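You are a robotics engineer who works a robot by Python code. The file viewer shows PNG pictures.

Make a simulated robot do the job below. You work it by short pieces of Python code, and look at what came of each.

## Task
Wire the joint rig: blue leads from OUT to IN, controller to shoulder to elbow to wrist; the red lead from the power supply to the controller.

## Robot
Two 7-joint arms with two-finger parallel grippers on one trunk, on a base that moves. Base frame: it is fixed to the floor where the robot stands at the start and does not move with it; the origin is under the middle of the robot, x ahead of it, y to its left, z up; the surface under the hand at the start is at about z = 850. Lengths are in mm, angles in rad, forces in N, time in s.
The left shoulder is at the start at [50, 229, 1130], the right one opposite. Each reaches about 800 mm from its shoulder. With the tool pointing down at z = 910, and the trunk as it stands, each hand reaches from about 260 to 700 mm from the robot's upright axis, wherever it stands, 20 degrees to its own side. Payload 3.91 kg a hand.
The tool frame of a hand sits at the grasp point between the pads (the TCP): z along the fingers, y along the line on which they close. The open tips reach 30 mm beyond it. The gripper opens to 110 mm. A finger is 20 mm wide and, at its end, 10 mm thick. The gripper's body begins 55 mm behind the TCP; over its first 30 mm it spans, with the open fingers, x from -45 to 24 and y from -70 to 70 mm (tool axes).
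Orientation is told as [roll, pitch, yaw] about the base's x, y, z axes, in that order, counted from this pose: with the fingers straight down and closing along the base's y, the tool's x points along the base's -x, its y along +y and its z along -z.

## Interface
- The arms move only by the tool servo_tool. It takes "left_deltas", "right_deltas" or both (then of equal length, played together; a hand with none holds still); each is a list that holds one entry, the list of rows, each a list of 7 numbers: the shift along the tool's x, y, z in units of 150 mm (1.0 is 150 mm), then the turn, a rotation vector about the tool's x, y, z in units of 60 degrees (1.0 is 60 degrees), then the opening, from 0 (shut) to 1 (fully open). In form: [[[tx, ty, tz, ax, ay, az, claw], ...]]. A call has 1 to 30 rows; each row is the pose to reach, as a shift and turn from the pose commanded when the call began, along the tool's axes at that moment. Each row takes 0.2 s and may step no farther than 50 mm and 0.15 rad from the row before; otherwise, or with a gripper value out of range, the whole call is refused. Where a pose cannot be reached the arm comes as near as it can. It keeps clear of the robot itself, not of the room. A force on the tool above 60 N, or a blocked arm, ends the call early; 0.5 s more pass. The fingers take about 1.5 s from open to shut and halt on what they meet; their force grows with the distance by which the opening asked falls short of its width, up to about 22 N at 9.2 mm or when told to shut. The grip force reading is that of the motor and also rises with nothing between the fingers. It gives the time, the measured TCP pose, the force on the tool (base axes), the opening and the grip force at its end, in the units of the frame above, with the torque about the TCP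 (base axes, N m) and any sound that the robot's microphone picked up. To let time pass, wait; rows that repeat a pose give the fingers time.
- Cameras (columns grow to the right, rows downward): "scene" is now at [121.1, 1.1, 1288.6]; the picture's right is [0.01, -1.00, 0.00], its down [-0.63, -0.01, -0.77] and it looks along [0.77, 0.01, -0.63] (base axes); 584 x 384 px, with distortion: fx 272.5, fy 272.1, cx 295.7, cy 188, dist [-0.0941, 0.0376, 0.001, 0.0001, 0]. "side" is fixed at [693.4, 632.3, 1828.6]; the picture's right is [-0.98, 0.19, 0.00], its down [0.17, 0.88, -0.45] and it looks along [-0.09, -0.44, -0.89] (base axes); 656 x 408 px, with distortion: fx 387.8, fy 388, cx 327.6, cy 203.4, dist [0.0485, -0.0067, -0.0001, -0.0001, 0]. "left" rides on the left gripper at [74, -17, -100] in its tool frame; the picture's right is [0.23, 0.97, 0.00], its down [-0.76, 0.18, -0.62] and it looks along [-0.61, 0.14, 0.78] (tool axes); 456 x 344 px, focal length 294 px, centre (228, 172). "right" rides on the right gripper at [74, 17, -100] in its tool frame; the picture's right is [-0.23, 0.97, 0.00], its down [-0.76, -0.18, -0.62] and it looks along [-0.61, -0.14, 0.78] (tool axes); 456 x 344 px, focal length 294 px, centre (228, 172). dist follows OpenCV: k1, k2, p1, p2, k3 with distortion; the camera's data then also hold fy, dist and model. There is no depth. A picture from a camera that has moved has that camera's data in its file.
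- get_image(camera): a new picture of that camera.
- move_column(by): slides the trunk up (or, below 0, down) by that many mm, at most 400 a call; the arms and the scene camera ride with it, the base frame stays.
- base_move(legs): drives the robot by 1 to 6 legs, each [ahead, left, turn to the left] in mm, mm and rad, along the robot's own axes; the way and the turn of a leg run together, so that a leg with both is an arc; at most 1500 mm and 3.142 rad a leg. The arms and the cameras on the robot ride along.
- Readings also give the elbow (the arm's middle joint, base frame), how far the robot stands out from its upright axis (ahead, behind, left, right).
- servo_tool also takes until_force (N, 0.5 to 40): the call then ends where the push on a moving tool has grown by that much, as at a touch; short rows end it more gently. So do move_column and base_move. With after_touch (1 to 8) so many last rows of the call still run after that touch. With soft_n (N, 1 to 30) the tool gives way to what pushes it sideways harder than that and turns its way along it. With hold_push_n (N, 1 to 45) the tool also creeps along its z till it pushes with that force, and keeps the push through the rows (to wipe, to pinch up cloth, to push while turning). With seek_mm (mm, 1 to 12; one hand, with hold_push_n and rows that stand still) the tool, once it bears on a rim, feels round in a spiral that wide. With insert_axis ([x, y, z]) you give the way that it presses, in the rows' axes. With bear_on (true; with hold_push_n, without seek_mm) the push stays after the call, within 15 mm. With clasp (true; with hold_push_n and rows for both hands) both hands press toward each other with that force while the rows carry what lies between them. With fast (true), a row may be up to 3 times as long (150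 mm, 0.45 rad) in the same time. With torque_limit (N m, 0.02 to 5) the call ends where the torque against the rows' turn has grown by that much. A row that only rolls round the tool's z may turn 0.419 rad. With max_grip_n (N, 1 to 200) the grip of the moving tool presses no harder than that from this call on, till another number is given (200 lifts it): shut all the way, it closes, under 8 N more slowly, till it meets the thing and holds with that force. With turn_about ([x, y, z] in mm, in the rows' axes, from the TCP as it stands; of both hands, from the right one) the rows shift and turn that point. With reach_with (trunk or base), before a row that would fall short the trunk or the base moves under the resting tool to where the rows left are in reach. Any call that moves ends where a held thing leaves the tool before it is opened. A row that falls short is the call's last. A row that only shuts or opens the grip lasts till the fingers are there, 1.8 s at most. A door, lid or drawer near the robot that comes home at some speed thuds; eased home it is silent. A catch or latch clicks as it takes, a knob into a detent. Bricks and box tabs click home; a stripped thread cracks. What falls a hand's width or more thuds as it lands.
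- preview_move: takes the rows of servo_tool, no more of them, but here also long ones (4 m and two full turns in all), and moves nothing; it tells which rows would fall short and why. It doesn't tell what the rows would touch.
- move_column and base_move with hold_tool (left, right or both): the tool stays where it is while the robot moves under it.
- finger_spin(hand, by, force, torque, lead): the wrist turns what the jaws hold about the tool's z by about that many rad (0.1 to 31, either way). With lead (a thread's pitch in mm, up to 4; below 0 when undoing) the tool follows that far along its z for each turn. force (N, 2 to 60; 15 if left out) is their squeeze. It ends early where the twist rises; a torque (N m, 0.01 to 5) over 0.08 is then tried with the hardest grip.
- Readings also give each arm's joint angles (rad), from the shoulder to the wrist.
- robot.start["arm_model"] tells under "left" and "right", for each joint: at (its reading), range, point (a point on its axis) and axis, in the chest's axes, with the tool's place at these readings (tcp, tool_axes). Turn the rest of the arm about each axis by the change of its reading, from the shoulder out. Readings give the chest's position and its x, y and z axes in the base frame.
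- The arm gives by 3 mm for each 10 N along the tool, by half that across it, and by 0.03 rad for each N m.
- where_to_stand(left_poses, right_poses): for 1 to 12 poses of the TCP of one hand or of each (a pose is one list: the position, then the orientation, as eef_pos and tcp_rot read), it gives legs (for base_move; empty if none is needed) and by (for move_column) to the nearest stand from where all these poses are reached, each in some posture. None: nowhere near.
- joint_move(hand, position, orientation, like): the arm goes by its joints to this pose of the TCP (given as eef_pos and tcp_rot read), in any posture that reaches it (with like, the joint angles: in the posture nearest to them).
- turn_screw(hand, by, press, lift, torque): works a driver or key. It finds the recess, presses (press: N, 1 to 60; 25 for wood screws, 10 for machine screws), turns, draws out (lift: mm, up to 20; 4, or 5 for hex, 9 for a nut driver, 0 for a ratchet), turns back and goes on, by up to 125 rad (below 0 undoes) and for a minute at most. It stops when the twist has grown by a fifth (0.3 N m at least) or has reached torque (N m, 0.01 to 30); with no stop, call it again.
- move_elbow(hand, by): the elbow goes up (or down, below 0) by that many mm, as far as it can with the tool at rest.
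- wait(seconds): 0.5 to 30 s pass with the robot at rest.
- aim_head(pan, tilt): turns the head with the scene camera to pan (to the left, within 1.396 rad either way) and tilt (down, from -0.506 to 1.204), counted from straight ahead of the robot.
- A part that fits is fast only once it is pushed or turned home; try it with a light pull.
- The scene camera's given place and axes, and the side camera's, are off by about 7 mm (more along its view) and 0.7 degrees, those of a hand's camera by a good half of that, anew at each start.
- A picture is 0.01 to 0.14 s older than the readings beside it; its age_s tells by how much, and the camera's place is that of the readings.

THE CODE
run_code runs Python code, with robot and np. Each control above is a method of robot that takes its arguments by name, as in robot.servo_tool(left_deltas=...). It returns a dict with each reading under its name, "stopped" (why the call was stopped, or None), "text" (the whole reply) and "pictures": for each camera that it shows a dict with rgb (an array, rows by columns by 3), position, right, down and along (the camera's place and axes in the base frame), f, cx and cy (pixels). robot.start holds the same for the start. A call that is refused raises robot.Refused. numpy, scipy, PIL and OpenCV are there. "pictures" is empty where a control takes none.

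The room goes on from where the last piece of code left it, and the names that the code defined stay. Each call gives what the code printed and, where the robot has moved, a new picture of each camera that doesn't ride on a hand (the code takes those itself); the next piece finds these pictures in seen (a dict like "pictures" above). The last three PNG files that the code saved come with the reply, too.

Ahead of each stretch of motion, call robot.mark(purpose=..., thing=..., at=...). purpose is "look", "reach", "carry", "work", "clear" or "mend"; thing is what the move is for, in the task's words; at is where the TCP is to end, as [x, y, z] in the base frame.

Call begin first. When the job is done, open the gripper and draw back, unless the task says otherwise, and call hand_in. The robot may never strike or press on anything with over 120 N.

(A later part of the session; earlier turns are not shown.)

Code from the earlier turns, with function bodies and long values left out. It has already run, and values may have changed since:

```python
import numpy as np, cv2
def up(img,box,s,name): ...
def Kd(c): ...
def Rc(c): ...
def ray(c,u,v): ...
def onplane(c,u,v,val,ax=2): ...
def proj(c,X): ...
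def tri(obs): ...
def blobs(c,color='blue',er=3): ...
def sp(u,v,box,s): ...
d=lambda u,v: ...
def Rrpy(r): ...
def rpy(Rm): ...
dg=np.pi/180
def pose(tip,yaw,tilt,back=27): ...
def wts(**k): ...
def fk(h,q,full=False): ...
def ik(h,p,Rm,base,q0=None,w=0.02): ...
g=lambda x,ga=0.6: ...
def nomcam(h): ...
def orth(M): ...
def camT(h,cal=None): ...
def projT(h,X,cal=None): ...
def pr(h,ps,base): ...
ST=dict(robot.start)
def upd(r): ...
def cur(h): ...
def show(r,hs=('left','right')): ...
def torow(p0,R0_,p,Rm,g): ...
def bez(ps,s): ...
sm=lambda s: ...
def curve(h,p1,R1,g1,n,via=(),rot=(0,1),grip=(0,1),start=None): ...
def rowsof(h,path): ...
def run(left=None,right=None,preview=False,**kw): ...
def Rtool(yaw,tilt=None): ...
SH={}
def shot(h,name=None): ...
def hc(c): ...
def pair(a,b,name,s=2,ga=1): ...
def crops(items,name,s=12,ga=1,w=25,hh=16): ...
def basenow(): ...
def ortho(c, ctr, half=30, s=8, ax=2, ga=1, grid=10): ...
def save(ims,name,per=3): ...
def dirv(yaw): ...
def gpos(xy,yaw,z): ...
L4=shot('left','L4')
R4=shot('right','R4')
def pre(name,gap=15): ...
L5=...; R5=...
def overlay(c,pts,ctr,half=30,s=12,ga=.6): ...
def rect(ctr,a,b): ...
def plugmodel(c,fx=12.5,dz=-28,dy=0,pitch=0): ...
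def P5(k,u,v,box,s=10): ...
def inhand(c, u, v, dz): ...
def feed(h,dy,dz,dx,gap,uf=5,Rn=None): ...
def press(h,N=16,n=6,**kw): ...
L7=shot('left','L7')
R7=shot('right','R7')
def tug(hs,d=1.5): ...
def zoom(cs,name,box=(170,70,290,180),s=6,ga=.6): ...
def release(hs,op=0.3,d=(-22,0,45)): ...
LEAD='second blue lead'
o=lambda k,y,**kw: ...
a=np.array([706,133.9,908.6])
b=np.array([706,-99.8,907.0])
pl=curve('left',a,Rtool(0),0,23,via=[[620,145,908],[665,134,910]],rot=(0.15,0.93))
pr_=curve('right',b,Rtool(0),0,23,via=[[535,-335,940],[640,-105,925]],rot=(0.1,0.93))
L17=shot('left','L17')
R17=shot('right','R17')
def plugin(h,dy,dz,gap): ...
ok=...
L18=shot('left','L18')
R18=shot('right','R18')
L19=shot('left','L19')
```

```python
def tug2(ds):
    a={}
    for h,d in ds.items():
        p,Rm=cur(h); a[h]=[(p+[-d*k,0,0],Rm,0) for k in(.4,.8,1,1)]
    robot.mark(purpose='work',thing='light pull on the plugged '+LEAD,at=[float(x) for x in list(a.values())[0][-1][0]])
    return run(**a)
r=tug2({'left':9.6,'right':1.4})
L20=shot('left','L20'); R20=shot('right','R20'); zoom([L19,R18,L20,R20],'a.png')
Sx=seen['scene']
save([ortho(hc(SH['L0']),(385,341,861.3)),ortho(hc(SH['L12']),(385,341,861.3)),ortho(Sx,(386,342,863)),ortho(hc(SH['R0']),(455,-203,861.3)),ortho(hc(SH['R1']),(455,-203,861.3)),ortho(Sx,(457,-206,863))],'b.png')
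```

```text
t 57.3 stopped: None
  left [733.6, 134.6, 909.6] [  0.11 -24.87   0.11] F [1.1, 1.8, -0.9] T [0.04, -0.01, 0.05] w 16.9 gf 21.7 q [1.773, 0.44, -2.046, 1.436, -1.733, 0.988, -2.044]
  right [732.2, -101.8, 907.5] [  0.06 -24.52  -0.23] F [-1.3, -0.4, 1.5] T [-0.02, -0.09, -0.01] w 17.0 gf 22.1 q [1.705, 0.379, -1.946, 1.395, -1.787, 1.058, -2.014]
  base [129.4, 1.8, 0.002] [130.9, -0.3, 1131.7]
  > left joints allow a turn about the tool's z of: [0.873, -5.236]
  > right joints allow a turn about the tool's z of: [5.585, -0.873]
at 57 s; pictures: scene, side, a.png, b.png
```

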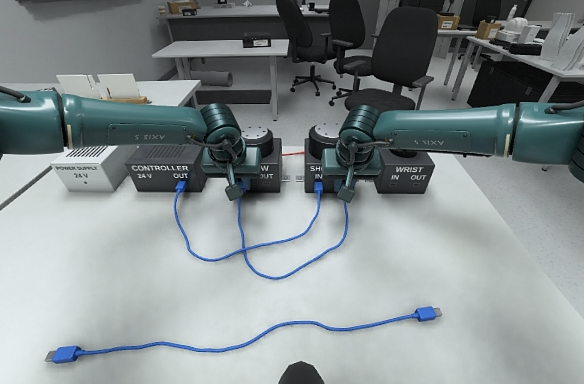

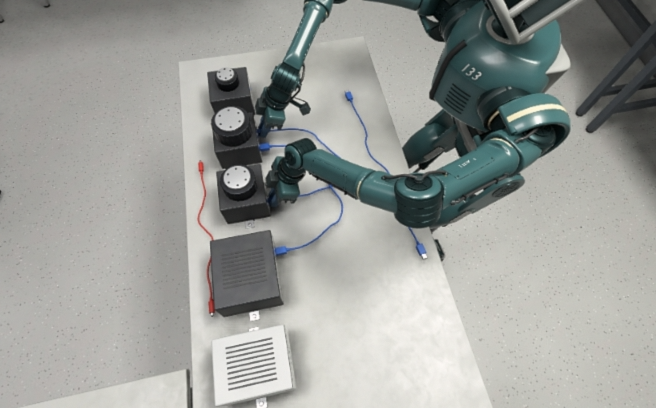

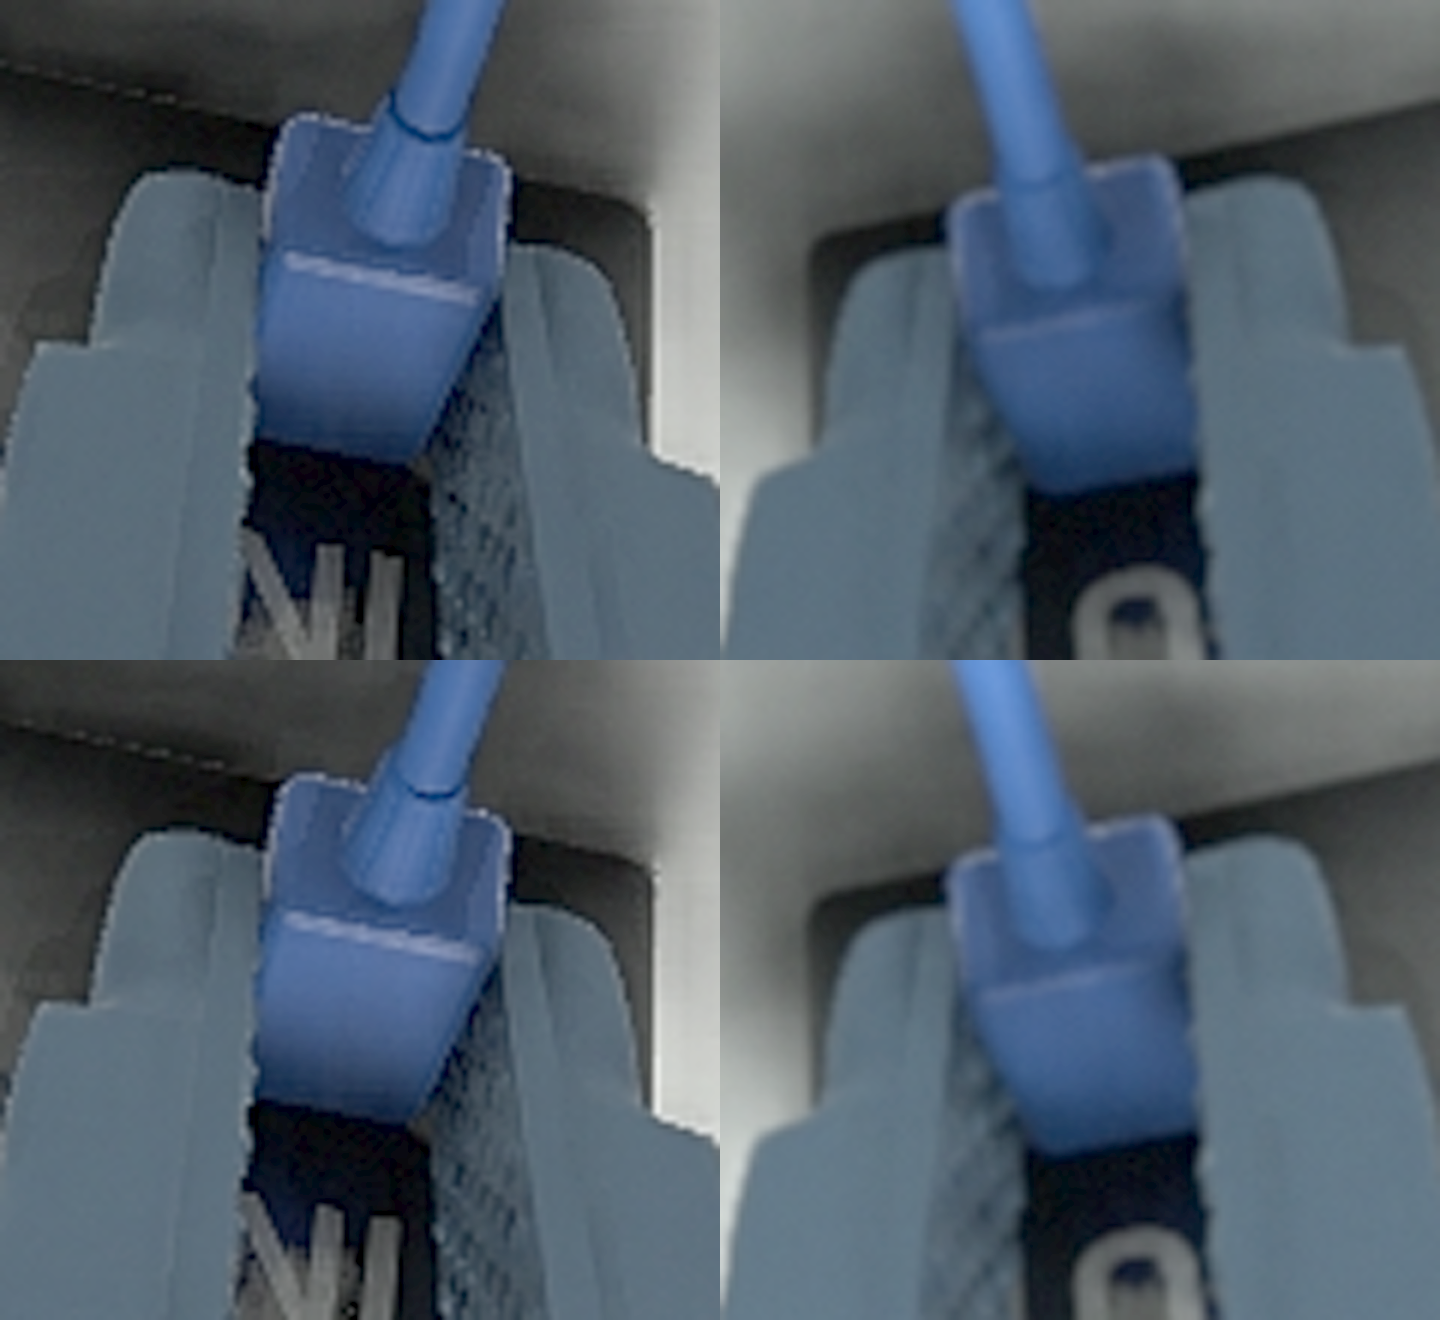

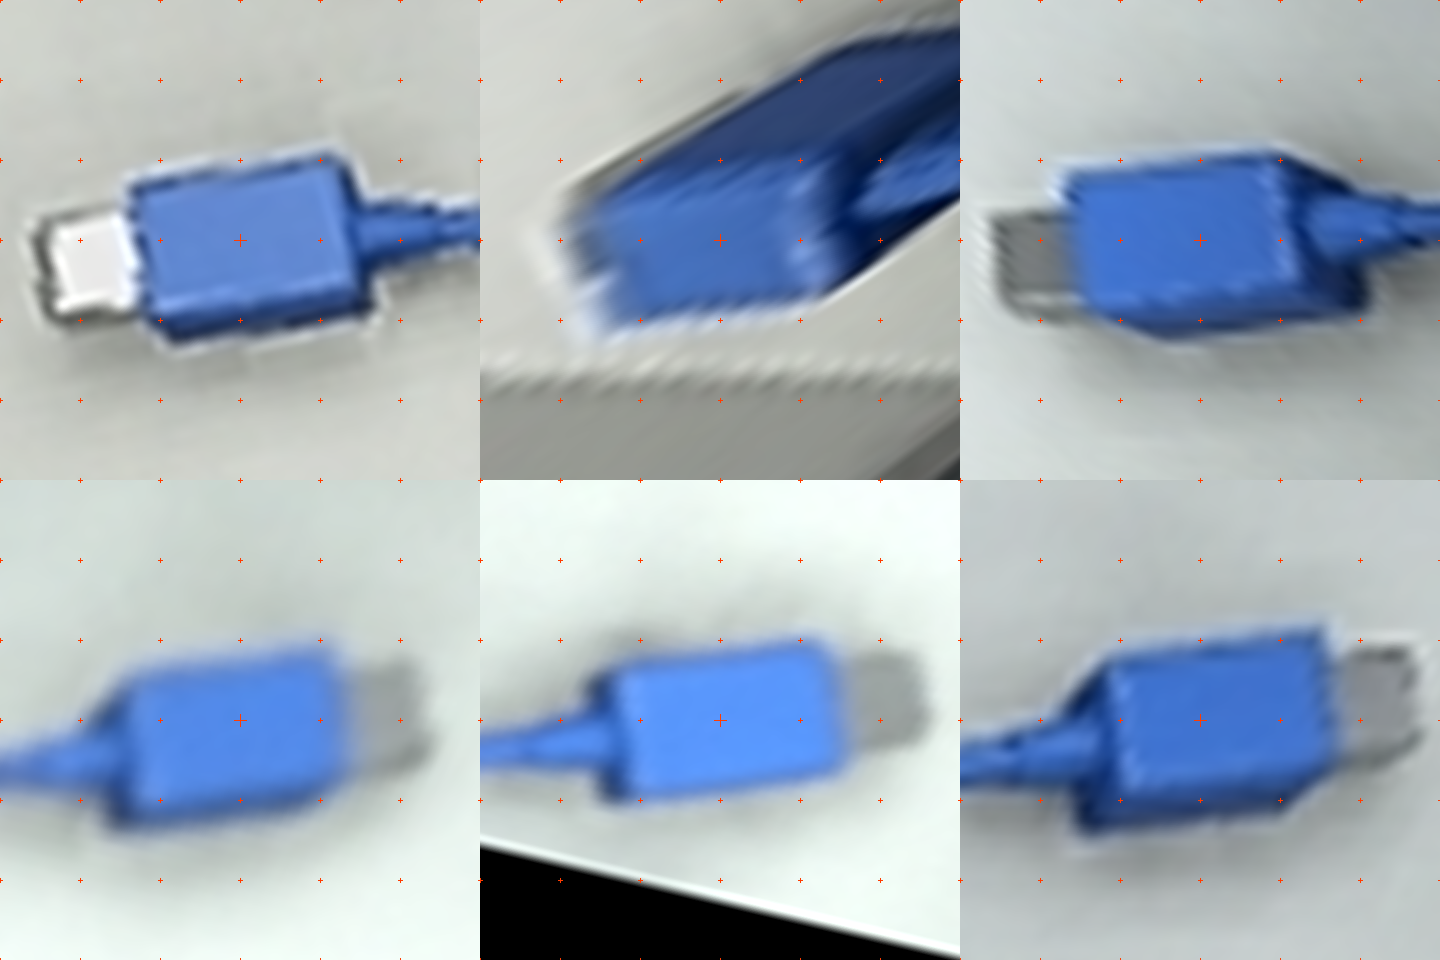

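```python
r=tug2({'left':1.2,'right':2.2})
L21=shot('left','L21'); R21=shot('right','R21'); zoom([L19,R18,L21,R21],'a.png')
gl=gpos((385,341),98.5,908); gr=gpos((455.5,-204),-83,908)
pl=curve('left',gl,Rtool(98.5),0.3,22,via=[[650,140,1010],[420,320,985]],rot=(.05,.92))+[(gl-[0,0,25],Rtool(98.5),.3)]
pr_=curve('right',gr,Rtool(-83),0.3,22,via=[[650,-105,1010],[470,-190,985]],rot=(.05,.92))+[(gr-[0,0,25],Rtool(-83),.3)]
r=run(left=pl,right=pr_,preview=True)
for base in [(130,0,0,1130),(130,0,0,1190),(90,0,0,1130)]:
    print(base)
    pr('left',[list(gl-[0,0,25])+[0,-25*dg,98.5*dg],pose((745,78,884),0,25)],base)
    pr('right',[list(gr-[0,0,25])+[0,-25*dg,-83*dg],pose((745,-223,884),0,25)],base)
```

```text
t 58.2 stopped: None
  left [733.5, 134.6, 909.5] [  0.06 -24.92   0.23] F [2.2, 2.5, 0.1] T [0.07, -0.02, 0.06] w 16.9 gf 22.0 q [1.775, 0.442, -2.046, 1.442, -1.738, 0.984, -2.035]
  right [732.0, -101.8, 907.4] [ -0.06 -24.92  -0.17] F [4.9, 0.1, 1.7] T [-0.02, -0.2, -0.01] w 17.0 gf 21.8 q [1.705, 0.382, -1.948, 1.401, -1.796, 1.054, -2.004]
  base [129.2, 1.8, 0.002] [131.3, -0.2, 1131.7]
  > left joints allow a turn about the tool's z of: [0.873, -5.236]
  > right joints allow a turn about the tool's z of: [5.585, -0.873]
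every row is in reach
(130, 0, 0, 1130)
   left [387. 329. 883.] err 0.0 marg 0.02 1.67 1.27 -2.03 2.49 -1.92 1.76 -0.16 [ 291.  519. 1132.]
   left [734.  78. 908.] err 0.0 marg 0.75 1.57 0.35 -1.74 1.36 -1.93 1.19 -2.03 [ 478.  317. 1128.]
   right [ 454. -192.  883.] err 0.0 marg 0.26 1.79 0.59 -2.08 2.25 -1.70 1.59 -0.05 [ 443. -387. 1178.]
   right [ 734. -223.  908.] err 0.0 marg 0.74 1.56 0.71 -1.71 1.49 -1.90 1.12 -2.27 [ 428. -417. 1125.]
(130, 0, 0, 1190)
   left [387. 329. 883.] err 0.0 marg 0.11 1.37 1.22 -1.95 2.40 -2.12 1.68 -0.14 [ 300.  514. 1158.]
   left [734.  78. 908.] err 0.0 marg 0.73 1.47 0.33 -1.77 1.31 -2.02 1.11 -2.01 [ 478.  310. 1155.]
   right [ 454. -192.  883.] err 0.0 marg 0.34 1.57 0.58 -2.08 2.18 -1.89 1.60 -0.03 [ 448. -385. 1180.]
   right [ 734. -223.  908.] err 0.0 marg 0.77 1.45 0.68 -1.74 1.44 -1.98 1.02 -2.23 [ 430. -410. 1157.]
(90, 0, 0, 1130)
   left [387. 329. 883.] err 0.0 marg 0.16 1.71 1.18 -2.03 2.36 -1.87 1.72 -0.23 [ 274.  509. 1140.]
   left [734.  78. 908.] err 0.0 marg 0.66 1.56 0.26 -1.72 1.13 -1.87 1.15 -2.18 [ 444.  290. 1123.]
   right [ 454. -192.  883.] err 0.0 marg 0.40 1.78 0.58 -2.06 2.12 -1.70 1.59 -0.18 [ 405. -385. 1176.]
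   right [ 734. -223.  908.] err 0.0 marg 0.61 1.56 0.60 -1.72 1.26 -1.83 1.09 -2.39 [ 406. -389. 1125.]
at 58 s; pictures: scene, side, a.png
```

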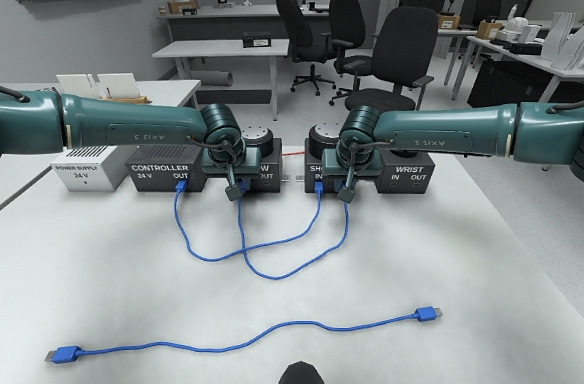

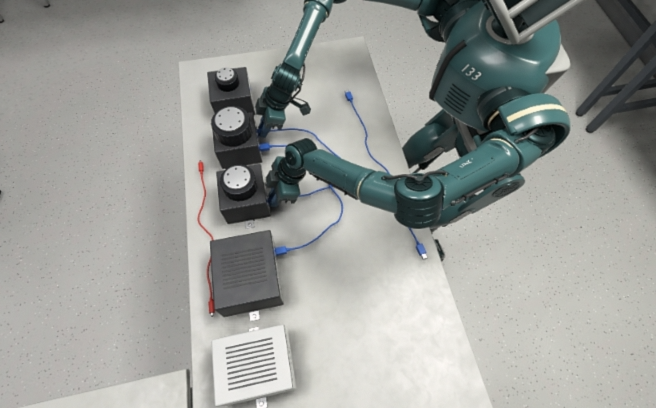

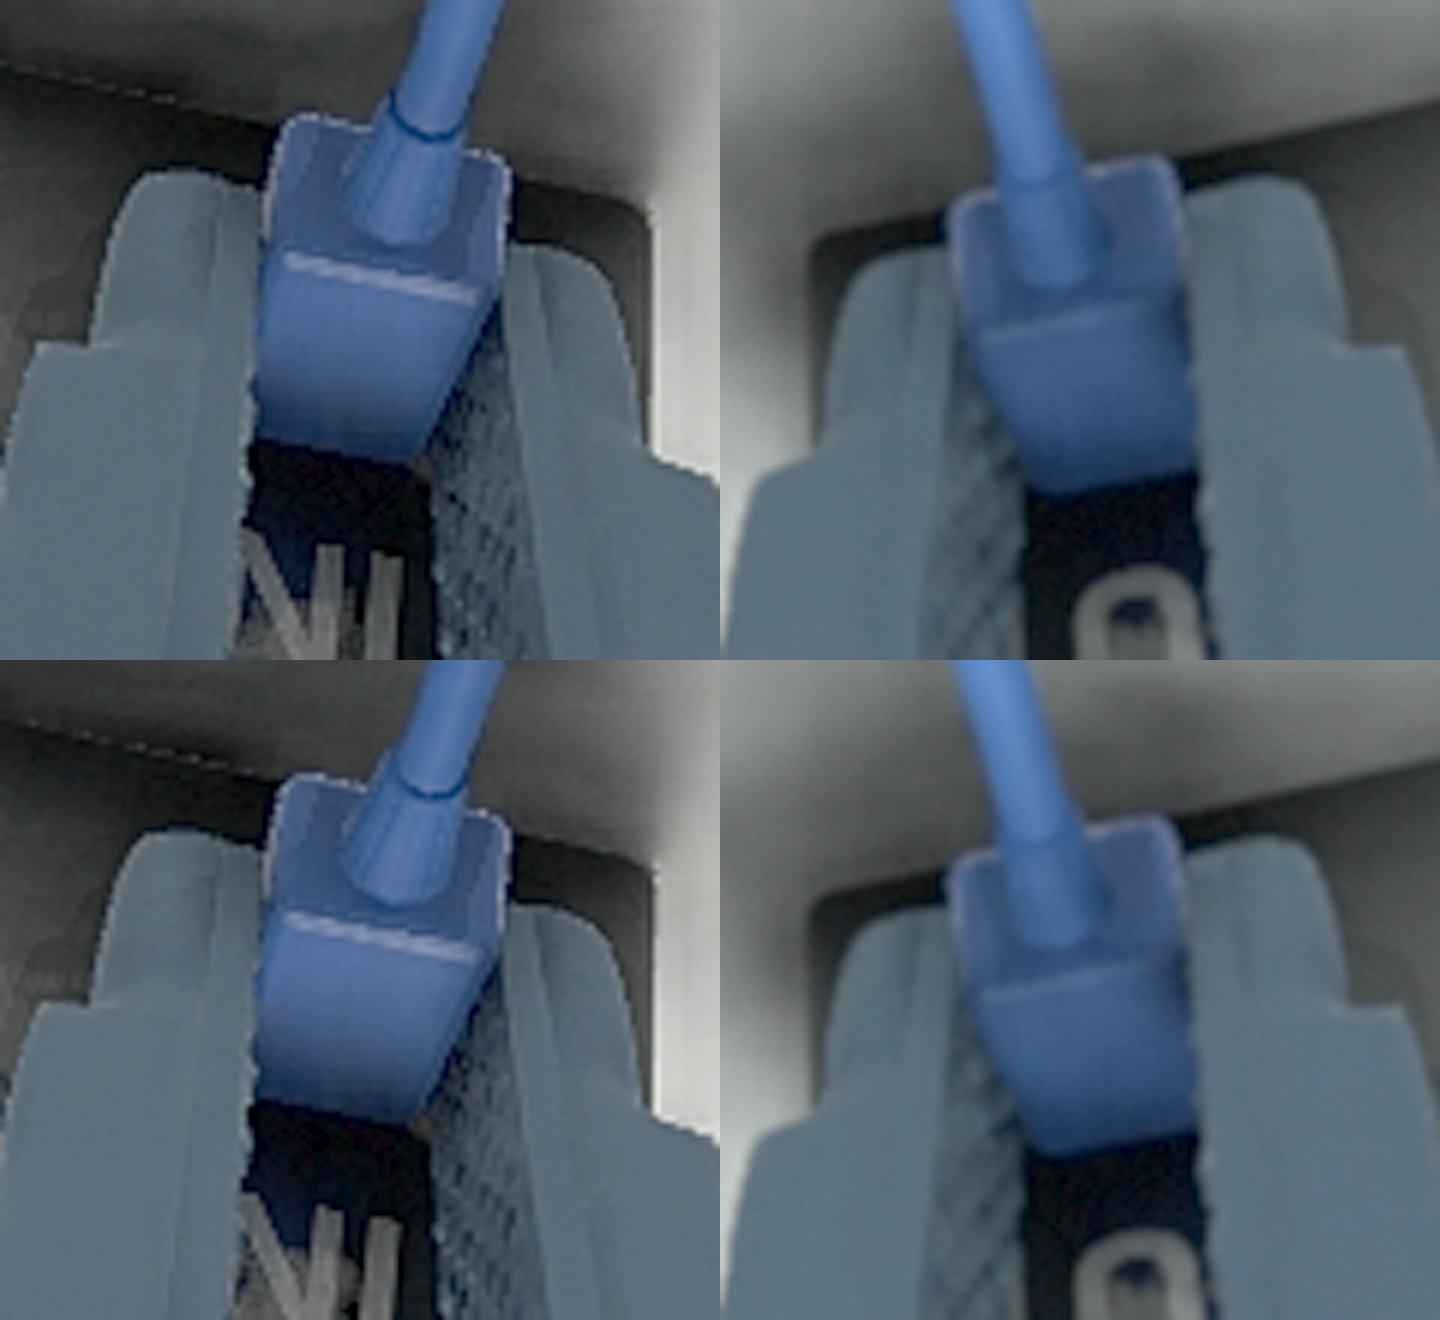

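```python
r=release(['left','right'])
if r['stopped'] is None:
    L22=shot('left','L22');R22=shot('right','R22'); pair(L22,R22,'b.png',ga=.7)
    pl=curve('left',gl,Rtool(98.5),0.3,21,via=[[640,140,995],[410,320,975]],rot=(.03,.95))
    pr_=curve('right',gr,Rtool(-83),0.3,21,via=[[650,-105,990],[465,-190,965]],rot=(.03,.95))
    r=run(left=pl,right=pr_,preview=True)
    if 'every row' in r['text']:
        robot.mark(purpose='reach',thing='both plugs of the third blue lead',at=[float(x) for x in gl])
        run(left=pl,right=pr_)
        L23=shot('left','L23'); R23=shot('right','R23'); pair(L23,R23,'a.png',ga=.7)
        save([ortho(hc(L23),(385,341,861),ga=.7),ortho(hc(R23),(455.5,-204,861),ga=.7)],'c.png',2)
```

```text
t 60.7 stopped: None
  left [710.6, 133.3, 955.0] [ -0.06 -24.92   0.23] F [-0.7, 0.3, 0.3] T [0.02, -0.02, -0.02] w 33.1 gf 0.0 q [1.873, 0.499, -2.016, 1.574, -1.709, 1.068, -2.0]
  right [708.8, -101.7, 951.5] [ -0.06 -24.47  -0.23] F [-0.9, 0.5, -0.4] T [-0.01, 0.01, -0.03] w 32.7 gf 0.0 q [1.798, 0.438, -1.915, 1.536, -1.756, 1.143, -1.967]
  base [129.2, 1.8, 0.002] [130.8, -0.3, 1131.7]
  > left joints allow a turn about the tool's z of: [0.873, -5.061]
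  > right joints allow a turn about the tool's z of: [5.061, -1.047]
every row is in reach
t 65.3 stopped: None
  left [389.2, 330.3, 908.1] [  0.34 -25.1   98.2 ] F [0.5, -0.1, -0.2] T [0.02, 0.02, -0.03] w 33.1 gf 0.1 q [1.957, 1.244, -2.234, 2.508, -1.812, 1.73, -0.175]
  right [453.7, -191.2, 908.2] [  0.11 -25.1  -82.74] F [0.4, -0.4, -0.3] T [0.0, 0.02, -0.02] w 32.7 gf 0.0 q [1.831, 0.606, -2.037, 2.272, -1.641, 1.63, -0.07]
  base [129.2, 1.8, 0.002] [130.9, -1.3, 1133.3]
  > left joints allow a turn about the tool's z of: [0.0, 0.0]
  > right joints allow a turn about the tool's z of: [2.967, -2.793]
at 65 s; pictures: scene, side, b.png, a.png, c.png
```

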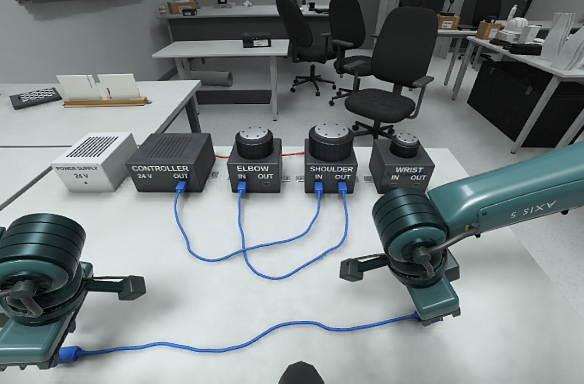

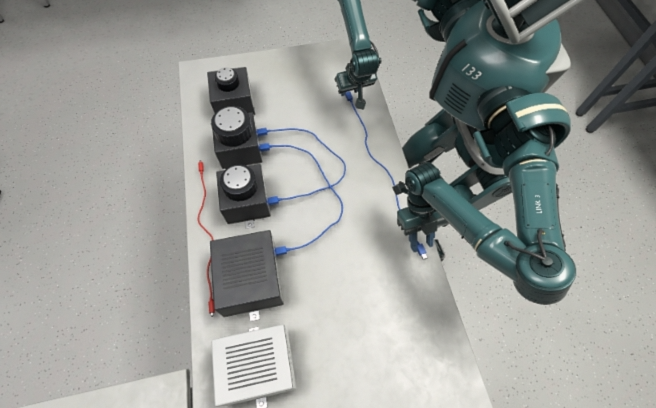

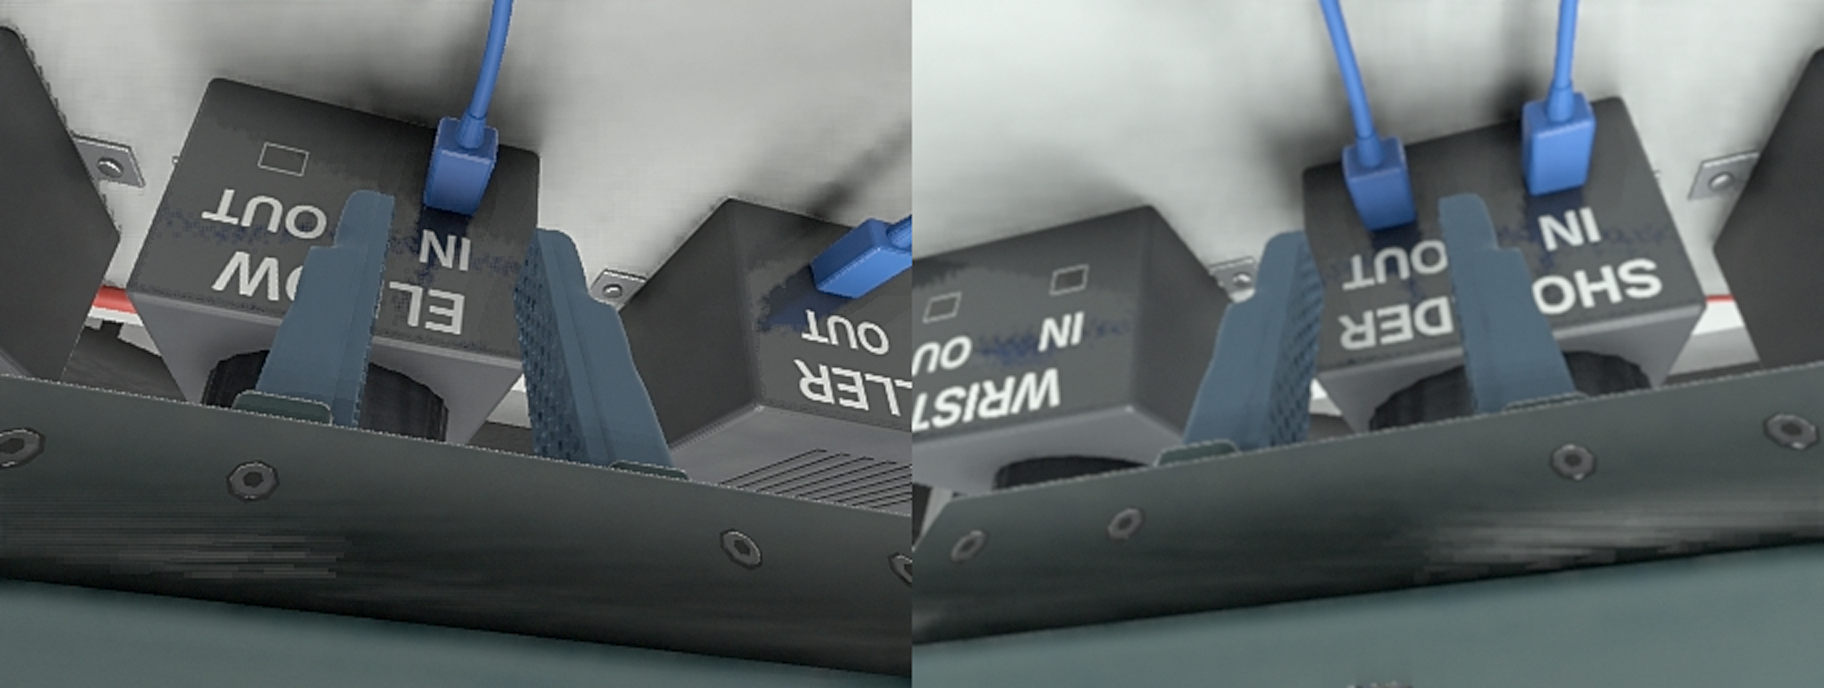

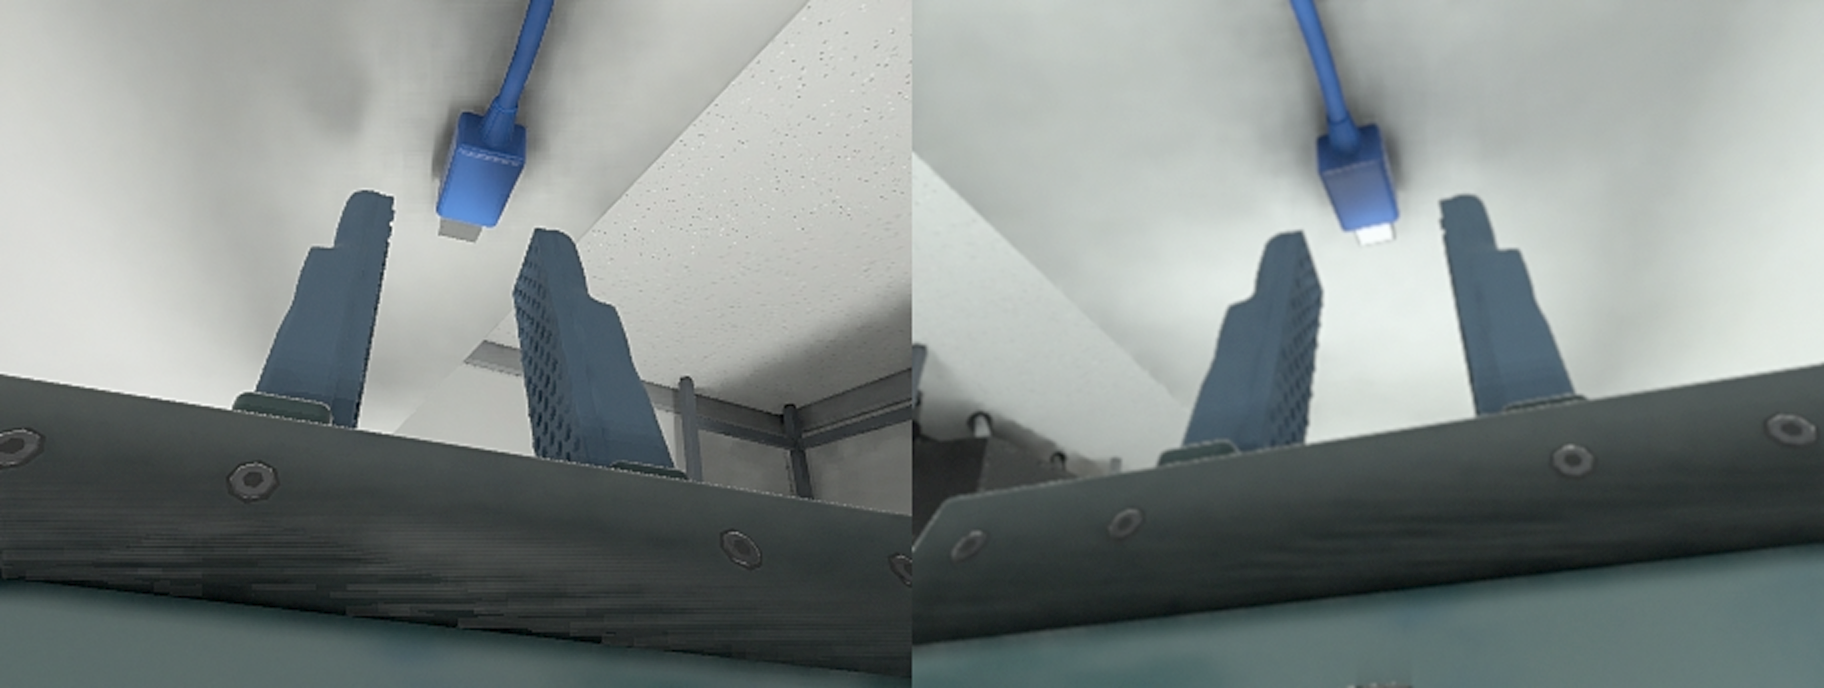

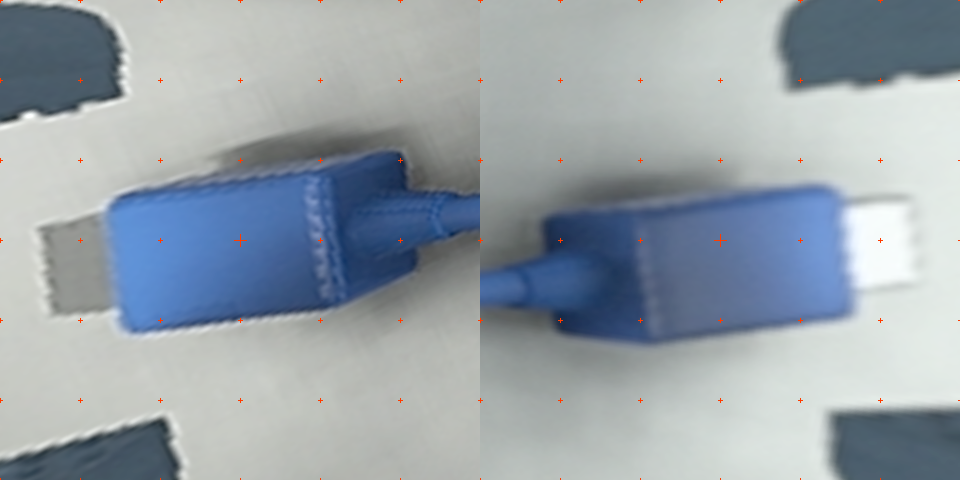

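```python
LEAD='third blue lead'
yl,yr=97.4,-82.5
gl=gpos((383.6,342.7),yl,882.6)+[1.3,0.5,0]; gr=gpos((452.6,-207),yr,882.4)+0.5*dirv(yr)
pl=curve('left',gl,Rtool(yl),0.27,4)+[(gl,Rtool(yl),0)]; pr_=curve('right',gr,Rtool(yr),0.25,4)+[(gr,Rtool(yr),0)]
r=run(left=pl,right=pr_,preview=True)
robot.mark(purpose='reach',thing='both plugs of the third blue lead',at=[float(x) for x in gl])
run(left=pl,right=pr_)
L24=shot('left','L24'); R24=shot('right','R24'); zoom([L4,R4,L24,R24],'a.png',box=(195,85,275,165),s=9)
```

```text
every row is in reach
t 67.1 stopped: None
  left [384.6, 331.6, 884.1] [ -0.06 -25.1   97.69] F [0.2, 0.6, -0.3] T [-0.05, -0.01, 0.01] w 17.1 gf 22.0 q [1.88, 1.23, -2.274, 2.506, -1.915, 1.681, -0.147]
  right [450.7, -195.7, 882.7] [ -0.34 -24.81 -82.68] F [-0.2, 0.6, 0.3] T [0.01, -0.01, -0.02] w 17.0 gf 22.2 q [1.773, 0.609, -2.08, 2.267, -1.717, 1.595, -0.054]
  base [129.2, 1.8, 0.002] [130.9, -1.3, 1133.2]
  > left joints allow a turn about the tool's z of: [2.793, -3.142]
  > right joints allow a turn about the tool's z of: [3.142, -2.967]
at 67 s; pictures: scene, side, a.png
```

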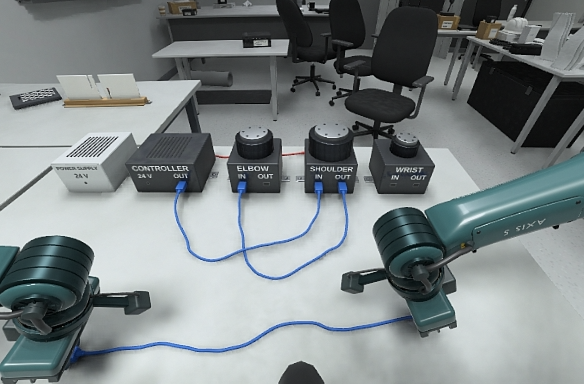

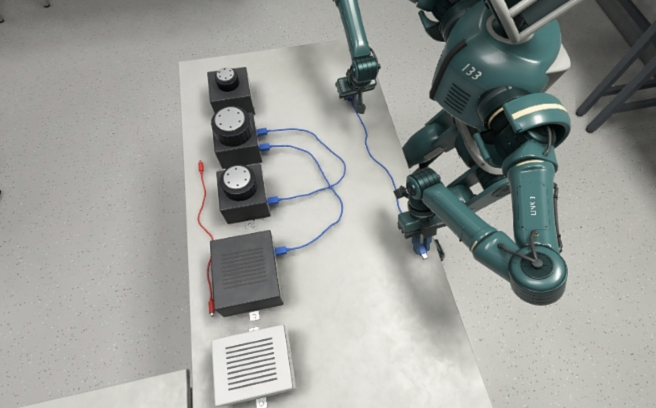

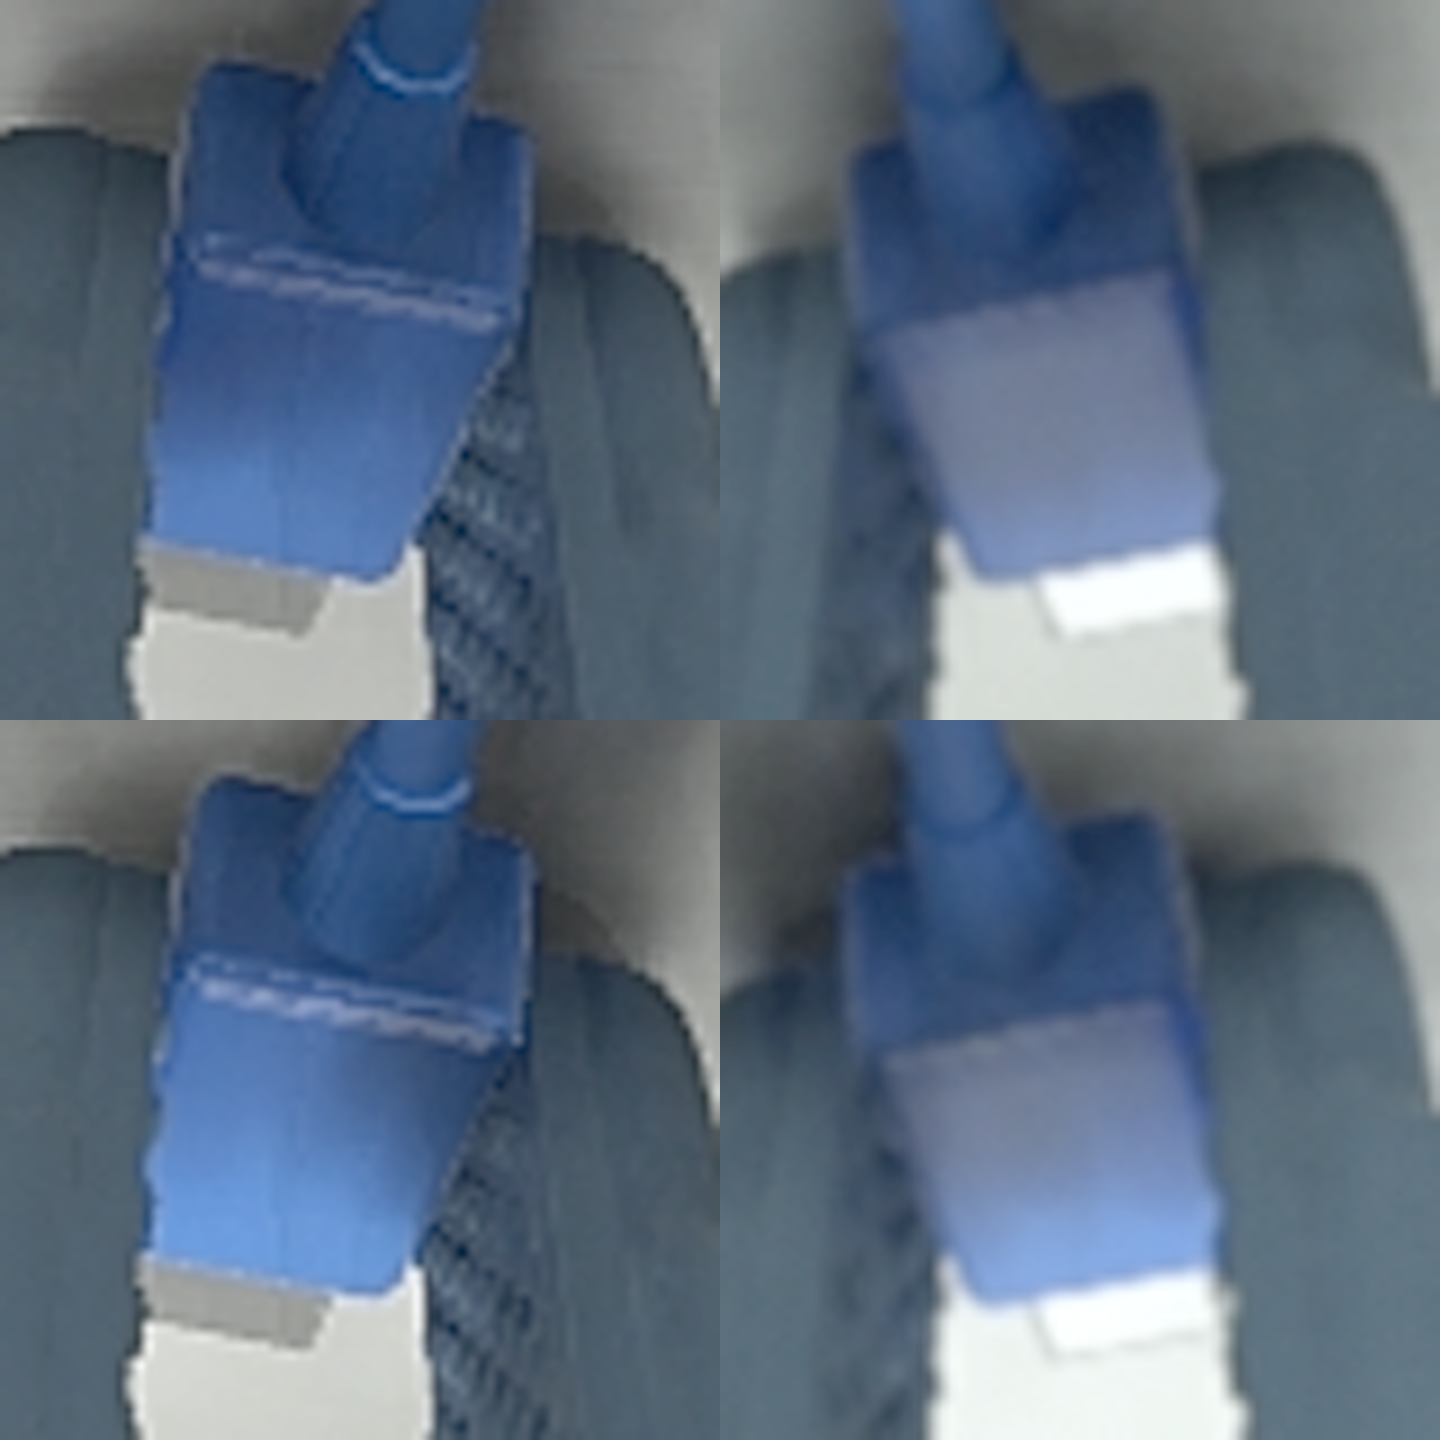

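```python
a=np.array([706,78.9,909.0]); b=np.array([706,-222.4,907.6])
pl=curve('left',a,Rtool(0),0,25,via=[[420,315,1020],[630,85,1020]],rot=(0.1,0.9))
pr_=curve('right',b,Rtool(0),0,25,via=[[470,-195,1020],[630,-222,1020]],rot=(0.1,0.9))
r=run(left=pl,right=pr_,preview=True)
if 'every row' in r['text']:
    robot.mark(purpose='carry',thing='third blue lead to elbow OUT and wrist IN',at=[float(x) for x in a])
    run(left=pl,right=pr_)
    L25=shot('left','L25'); R25=shot('right','R25'); pair(L25,R25,'a.png',ga=.7)
    zoom([L5,R5,L25,R25],'b.png')
    save([o('L25',79),o('L25',-44),o('R25',-222.5),o('R25',-278.5)],'c.png',4)
```

```text
every row is in reach
t 72.5 stopped: None
  left [703.7, 76.1, 908.7] [ -0.34 -25.27  -0.06] F [0.1, 1.3, -0.1] T [0.03, 0.0, 0.03] w 17.1 gf 22.2 q [1.712, 0.368, -1.937, 1.511, -1.852, 1.091, -1.88]
  right [707.6, -221.4, 907.0] [ -0.06 -25.04   0.11] F [0.1, -0.6, 0.4] T [0.0, 0.03, -0.03] w 17.1 gf 22.5 q [1.751, 0.728, -1.998, 1.62, -1.833, 0.995, -2.131]
  base [129.2, 1.8, 0.002] [129.3, -0.1, 1135.0]
  > left joints allow a turn about the tool's z of: [1.047, -5.411]
  > right joints allow a turn about the tool's z of: [5.236, -0.873]
at 72 s; pictures: scene, side, a.png, b.png, c.png
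```

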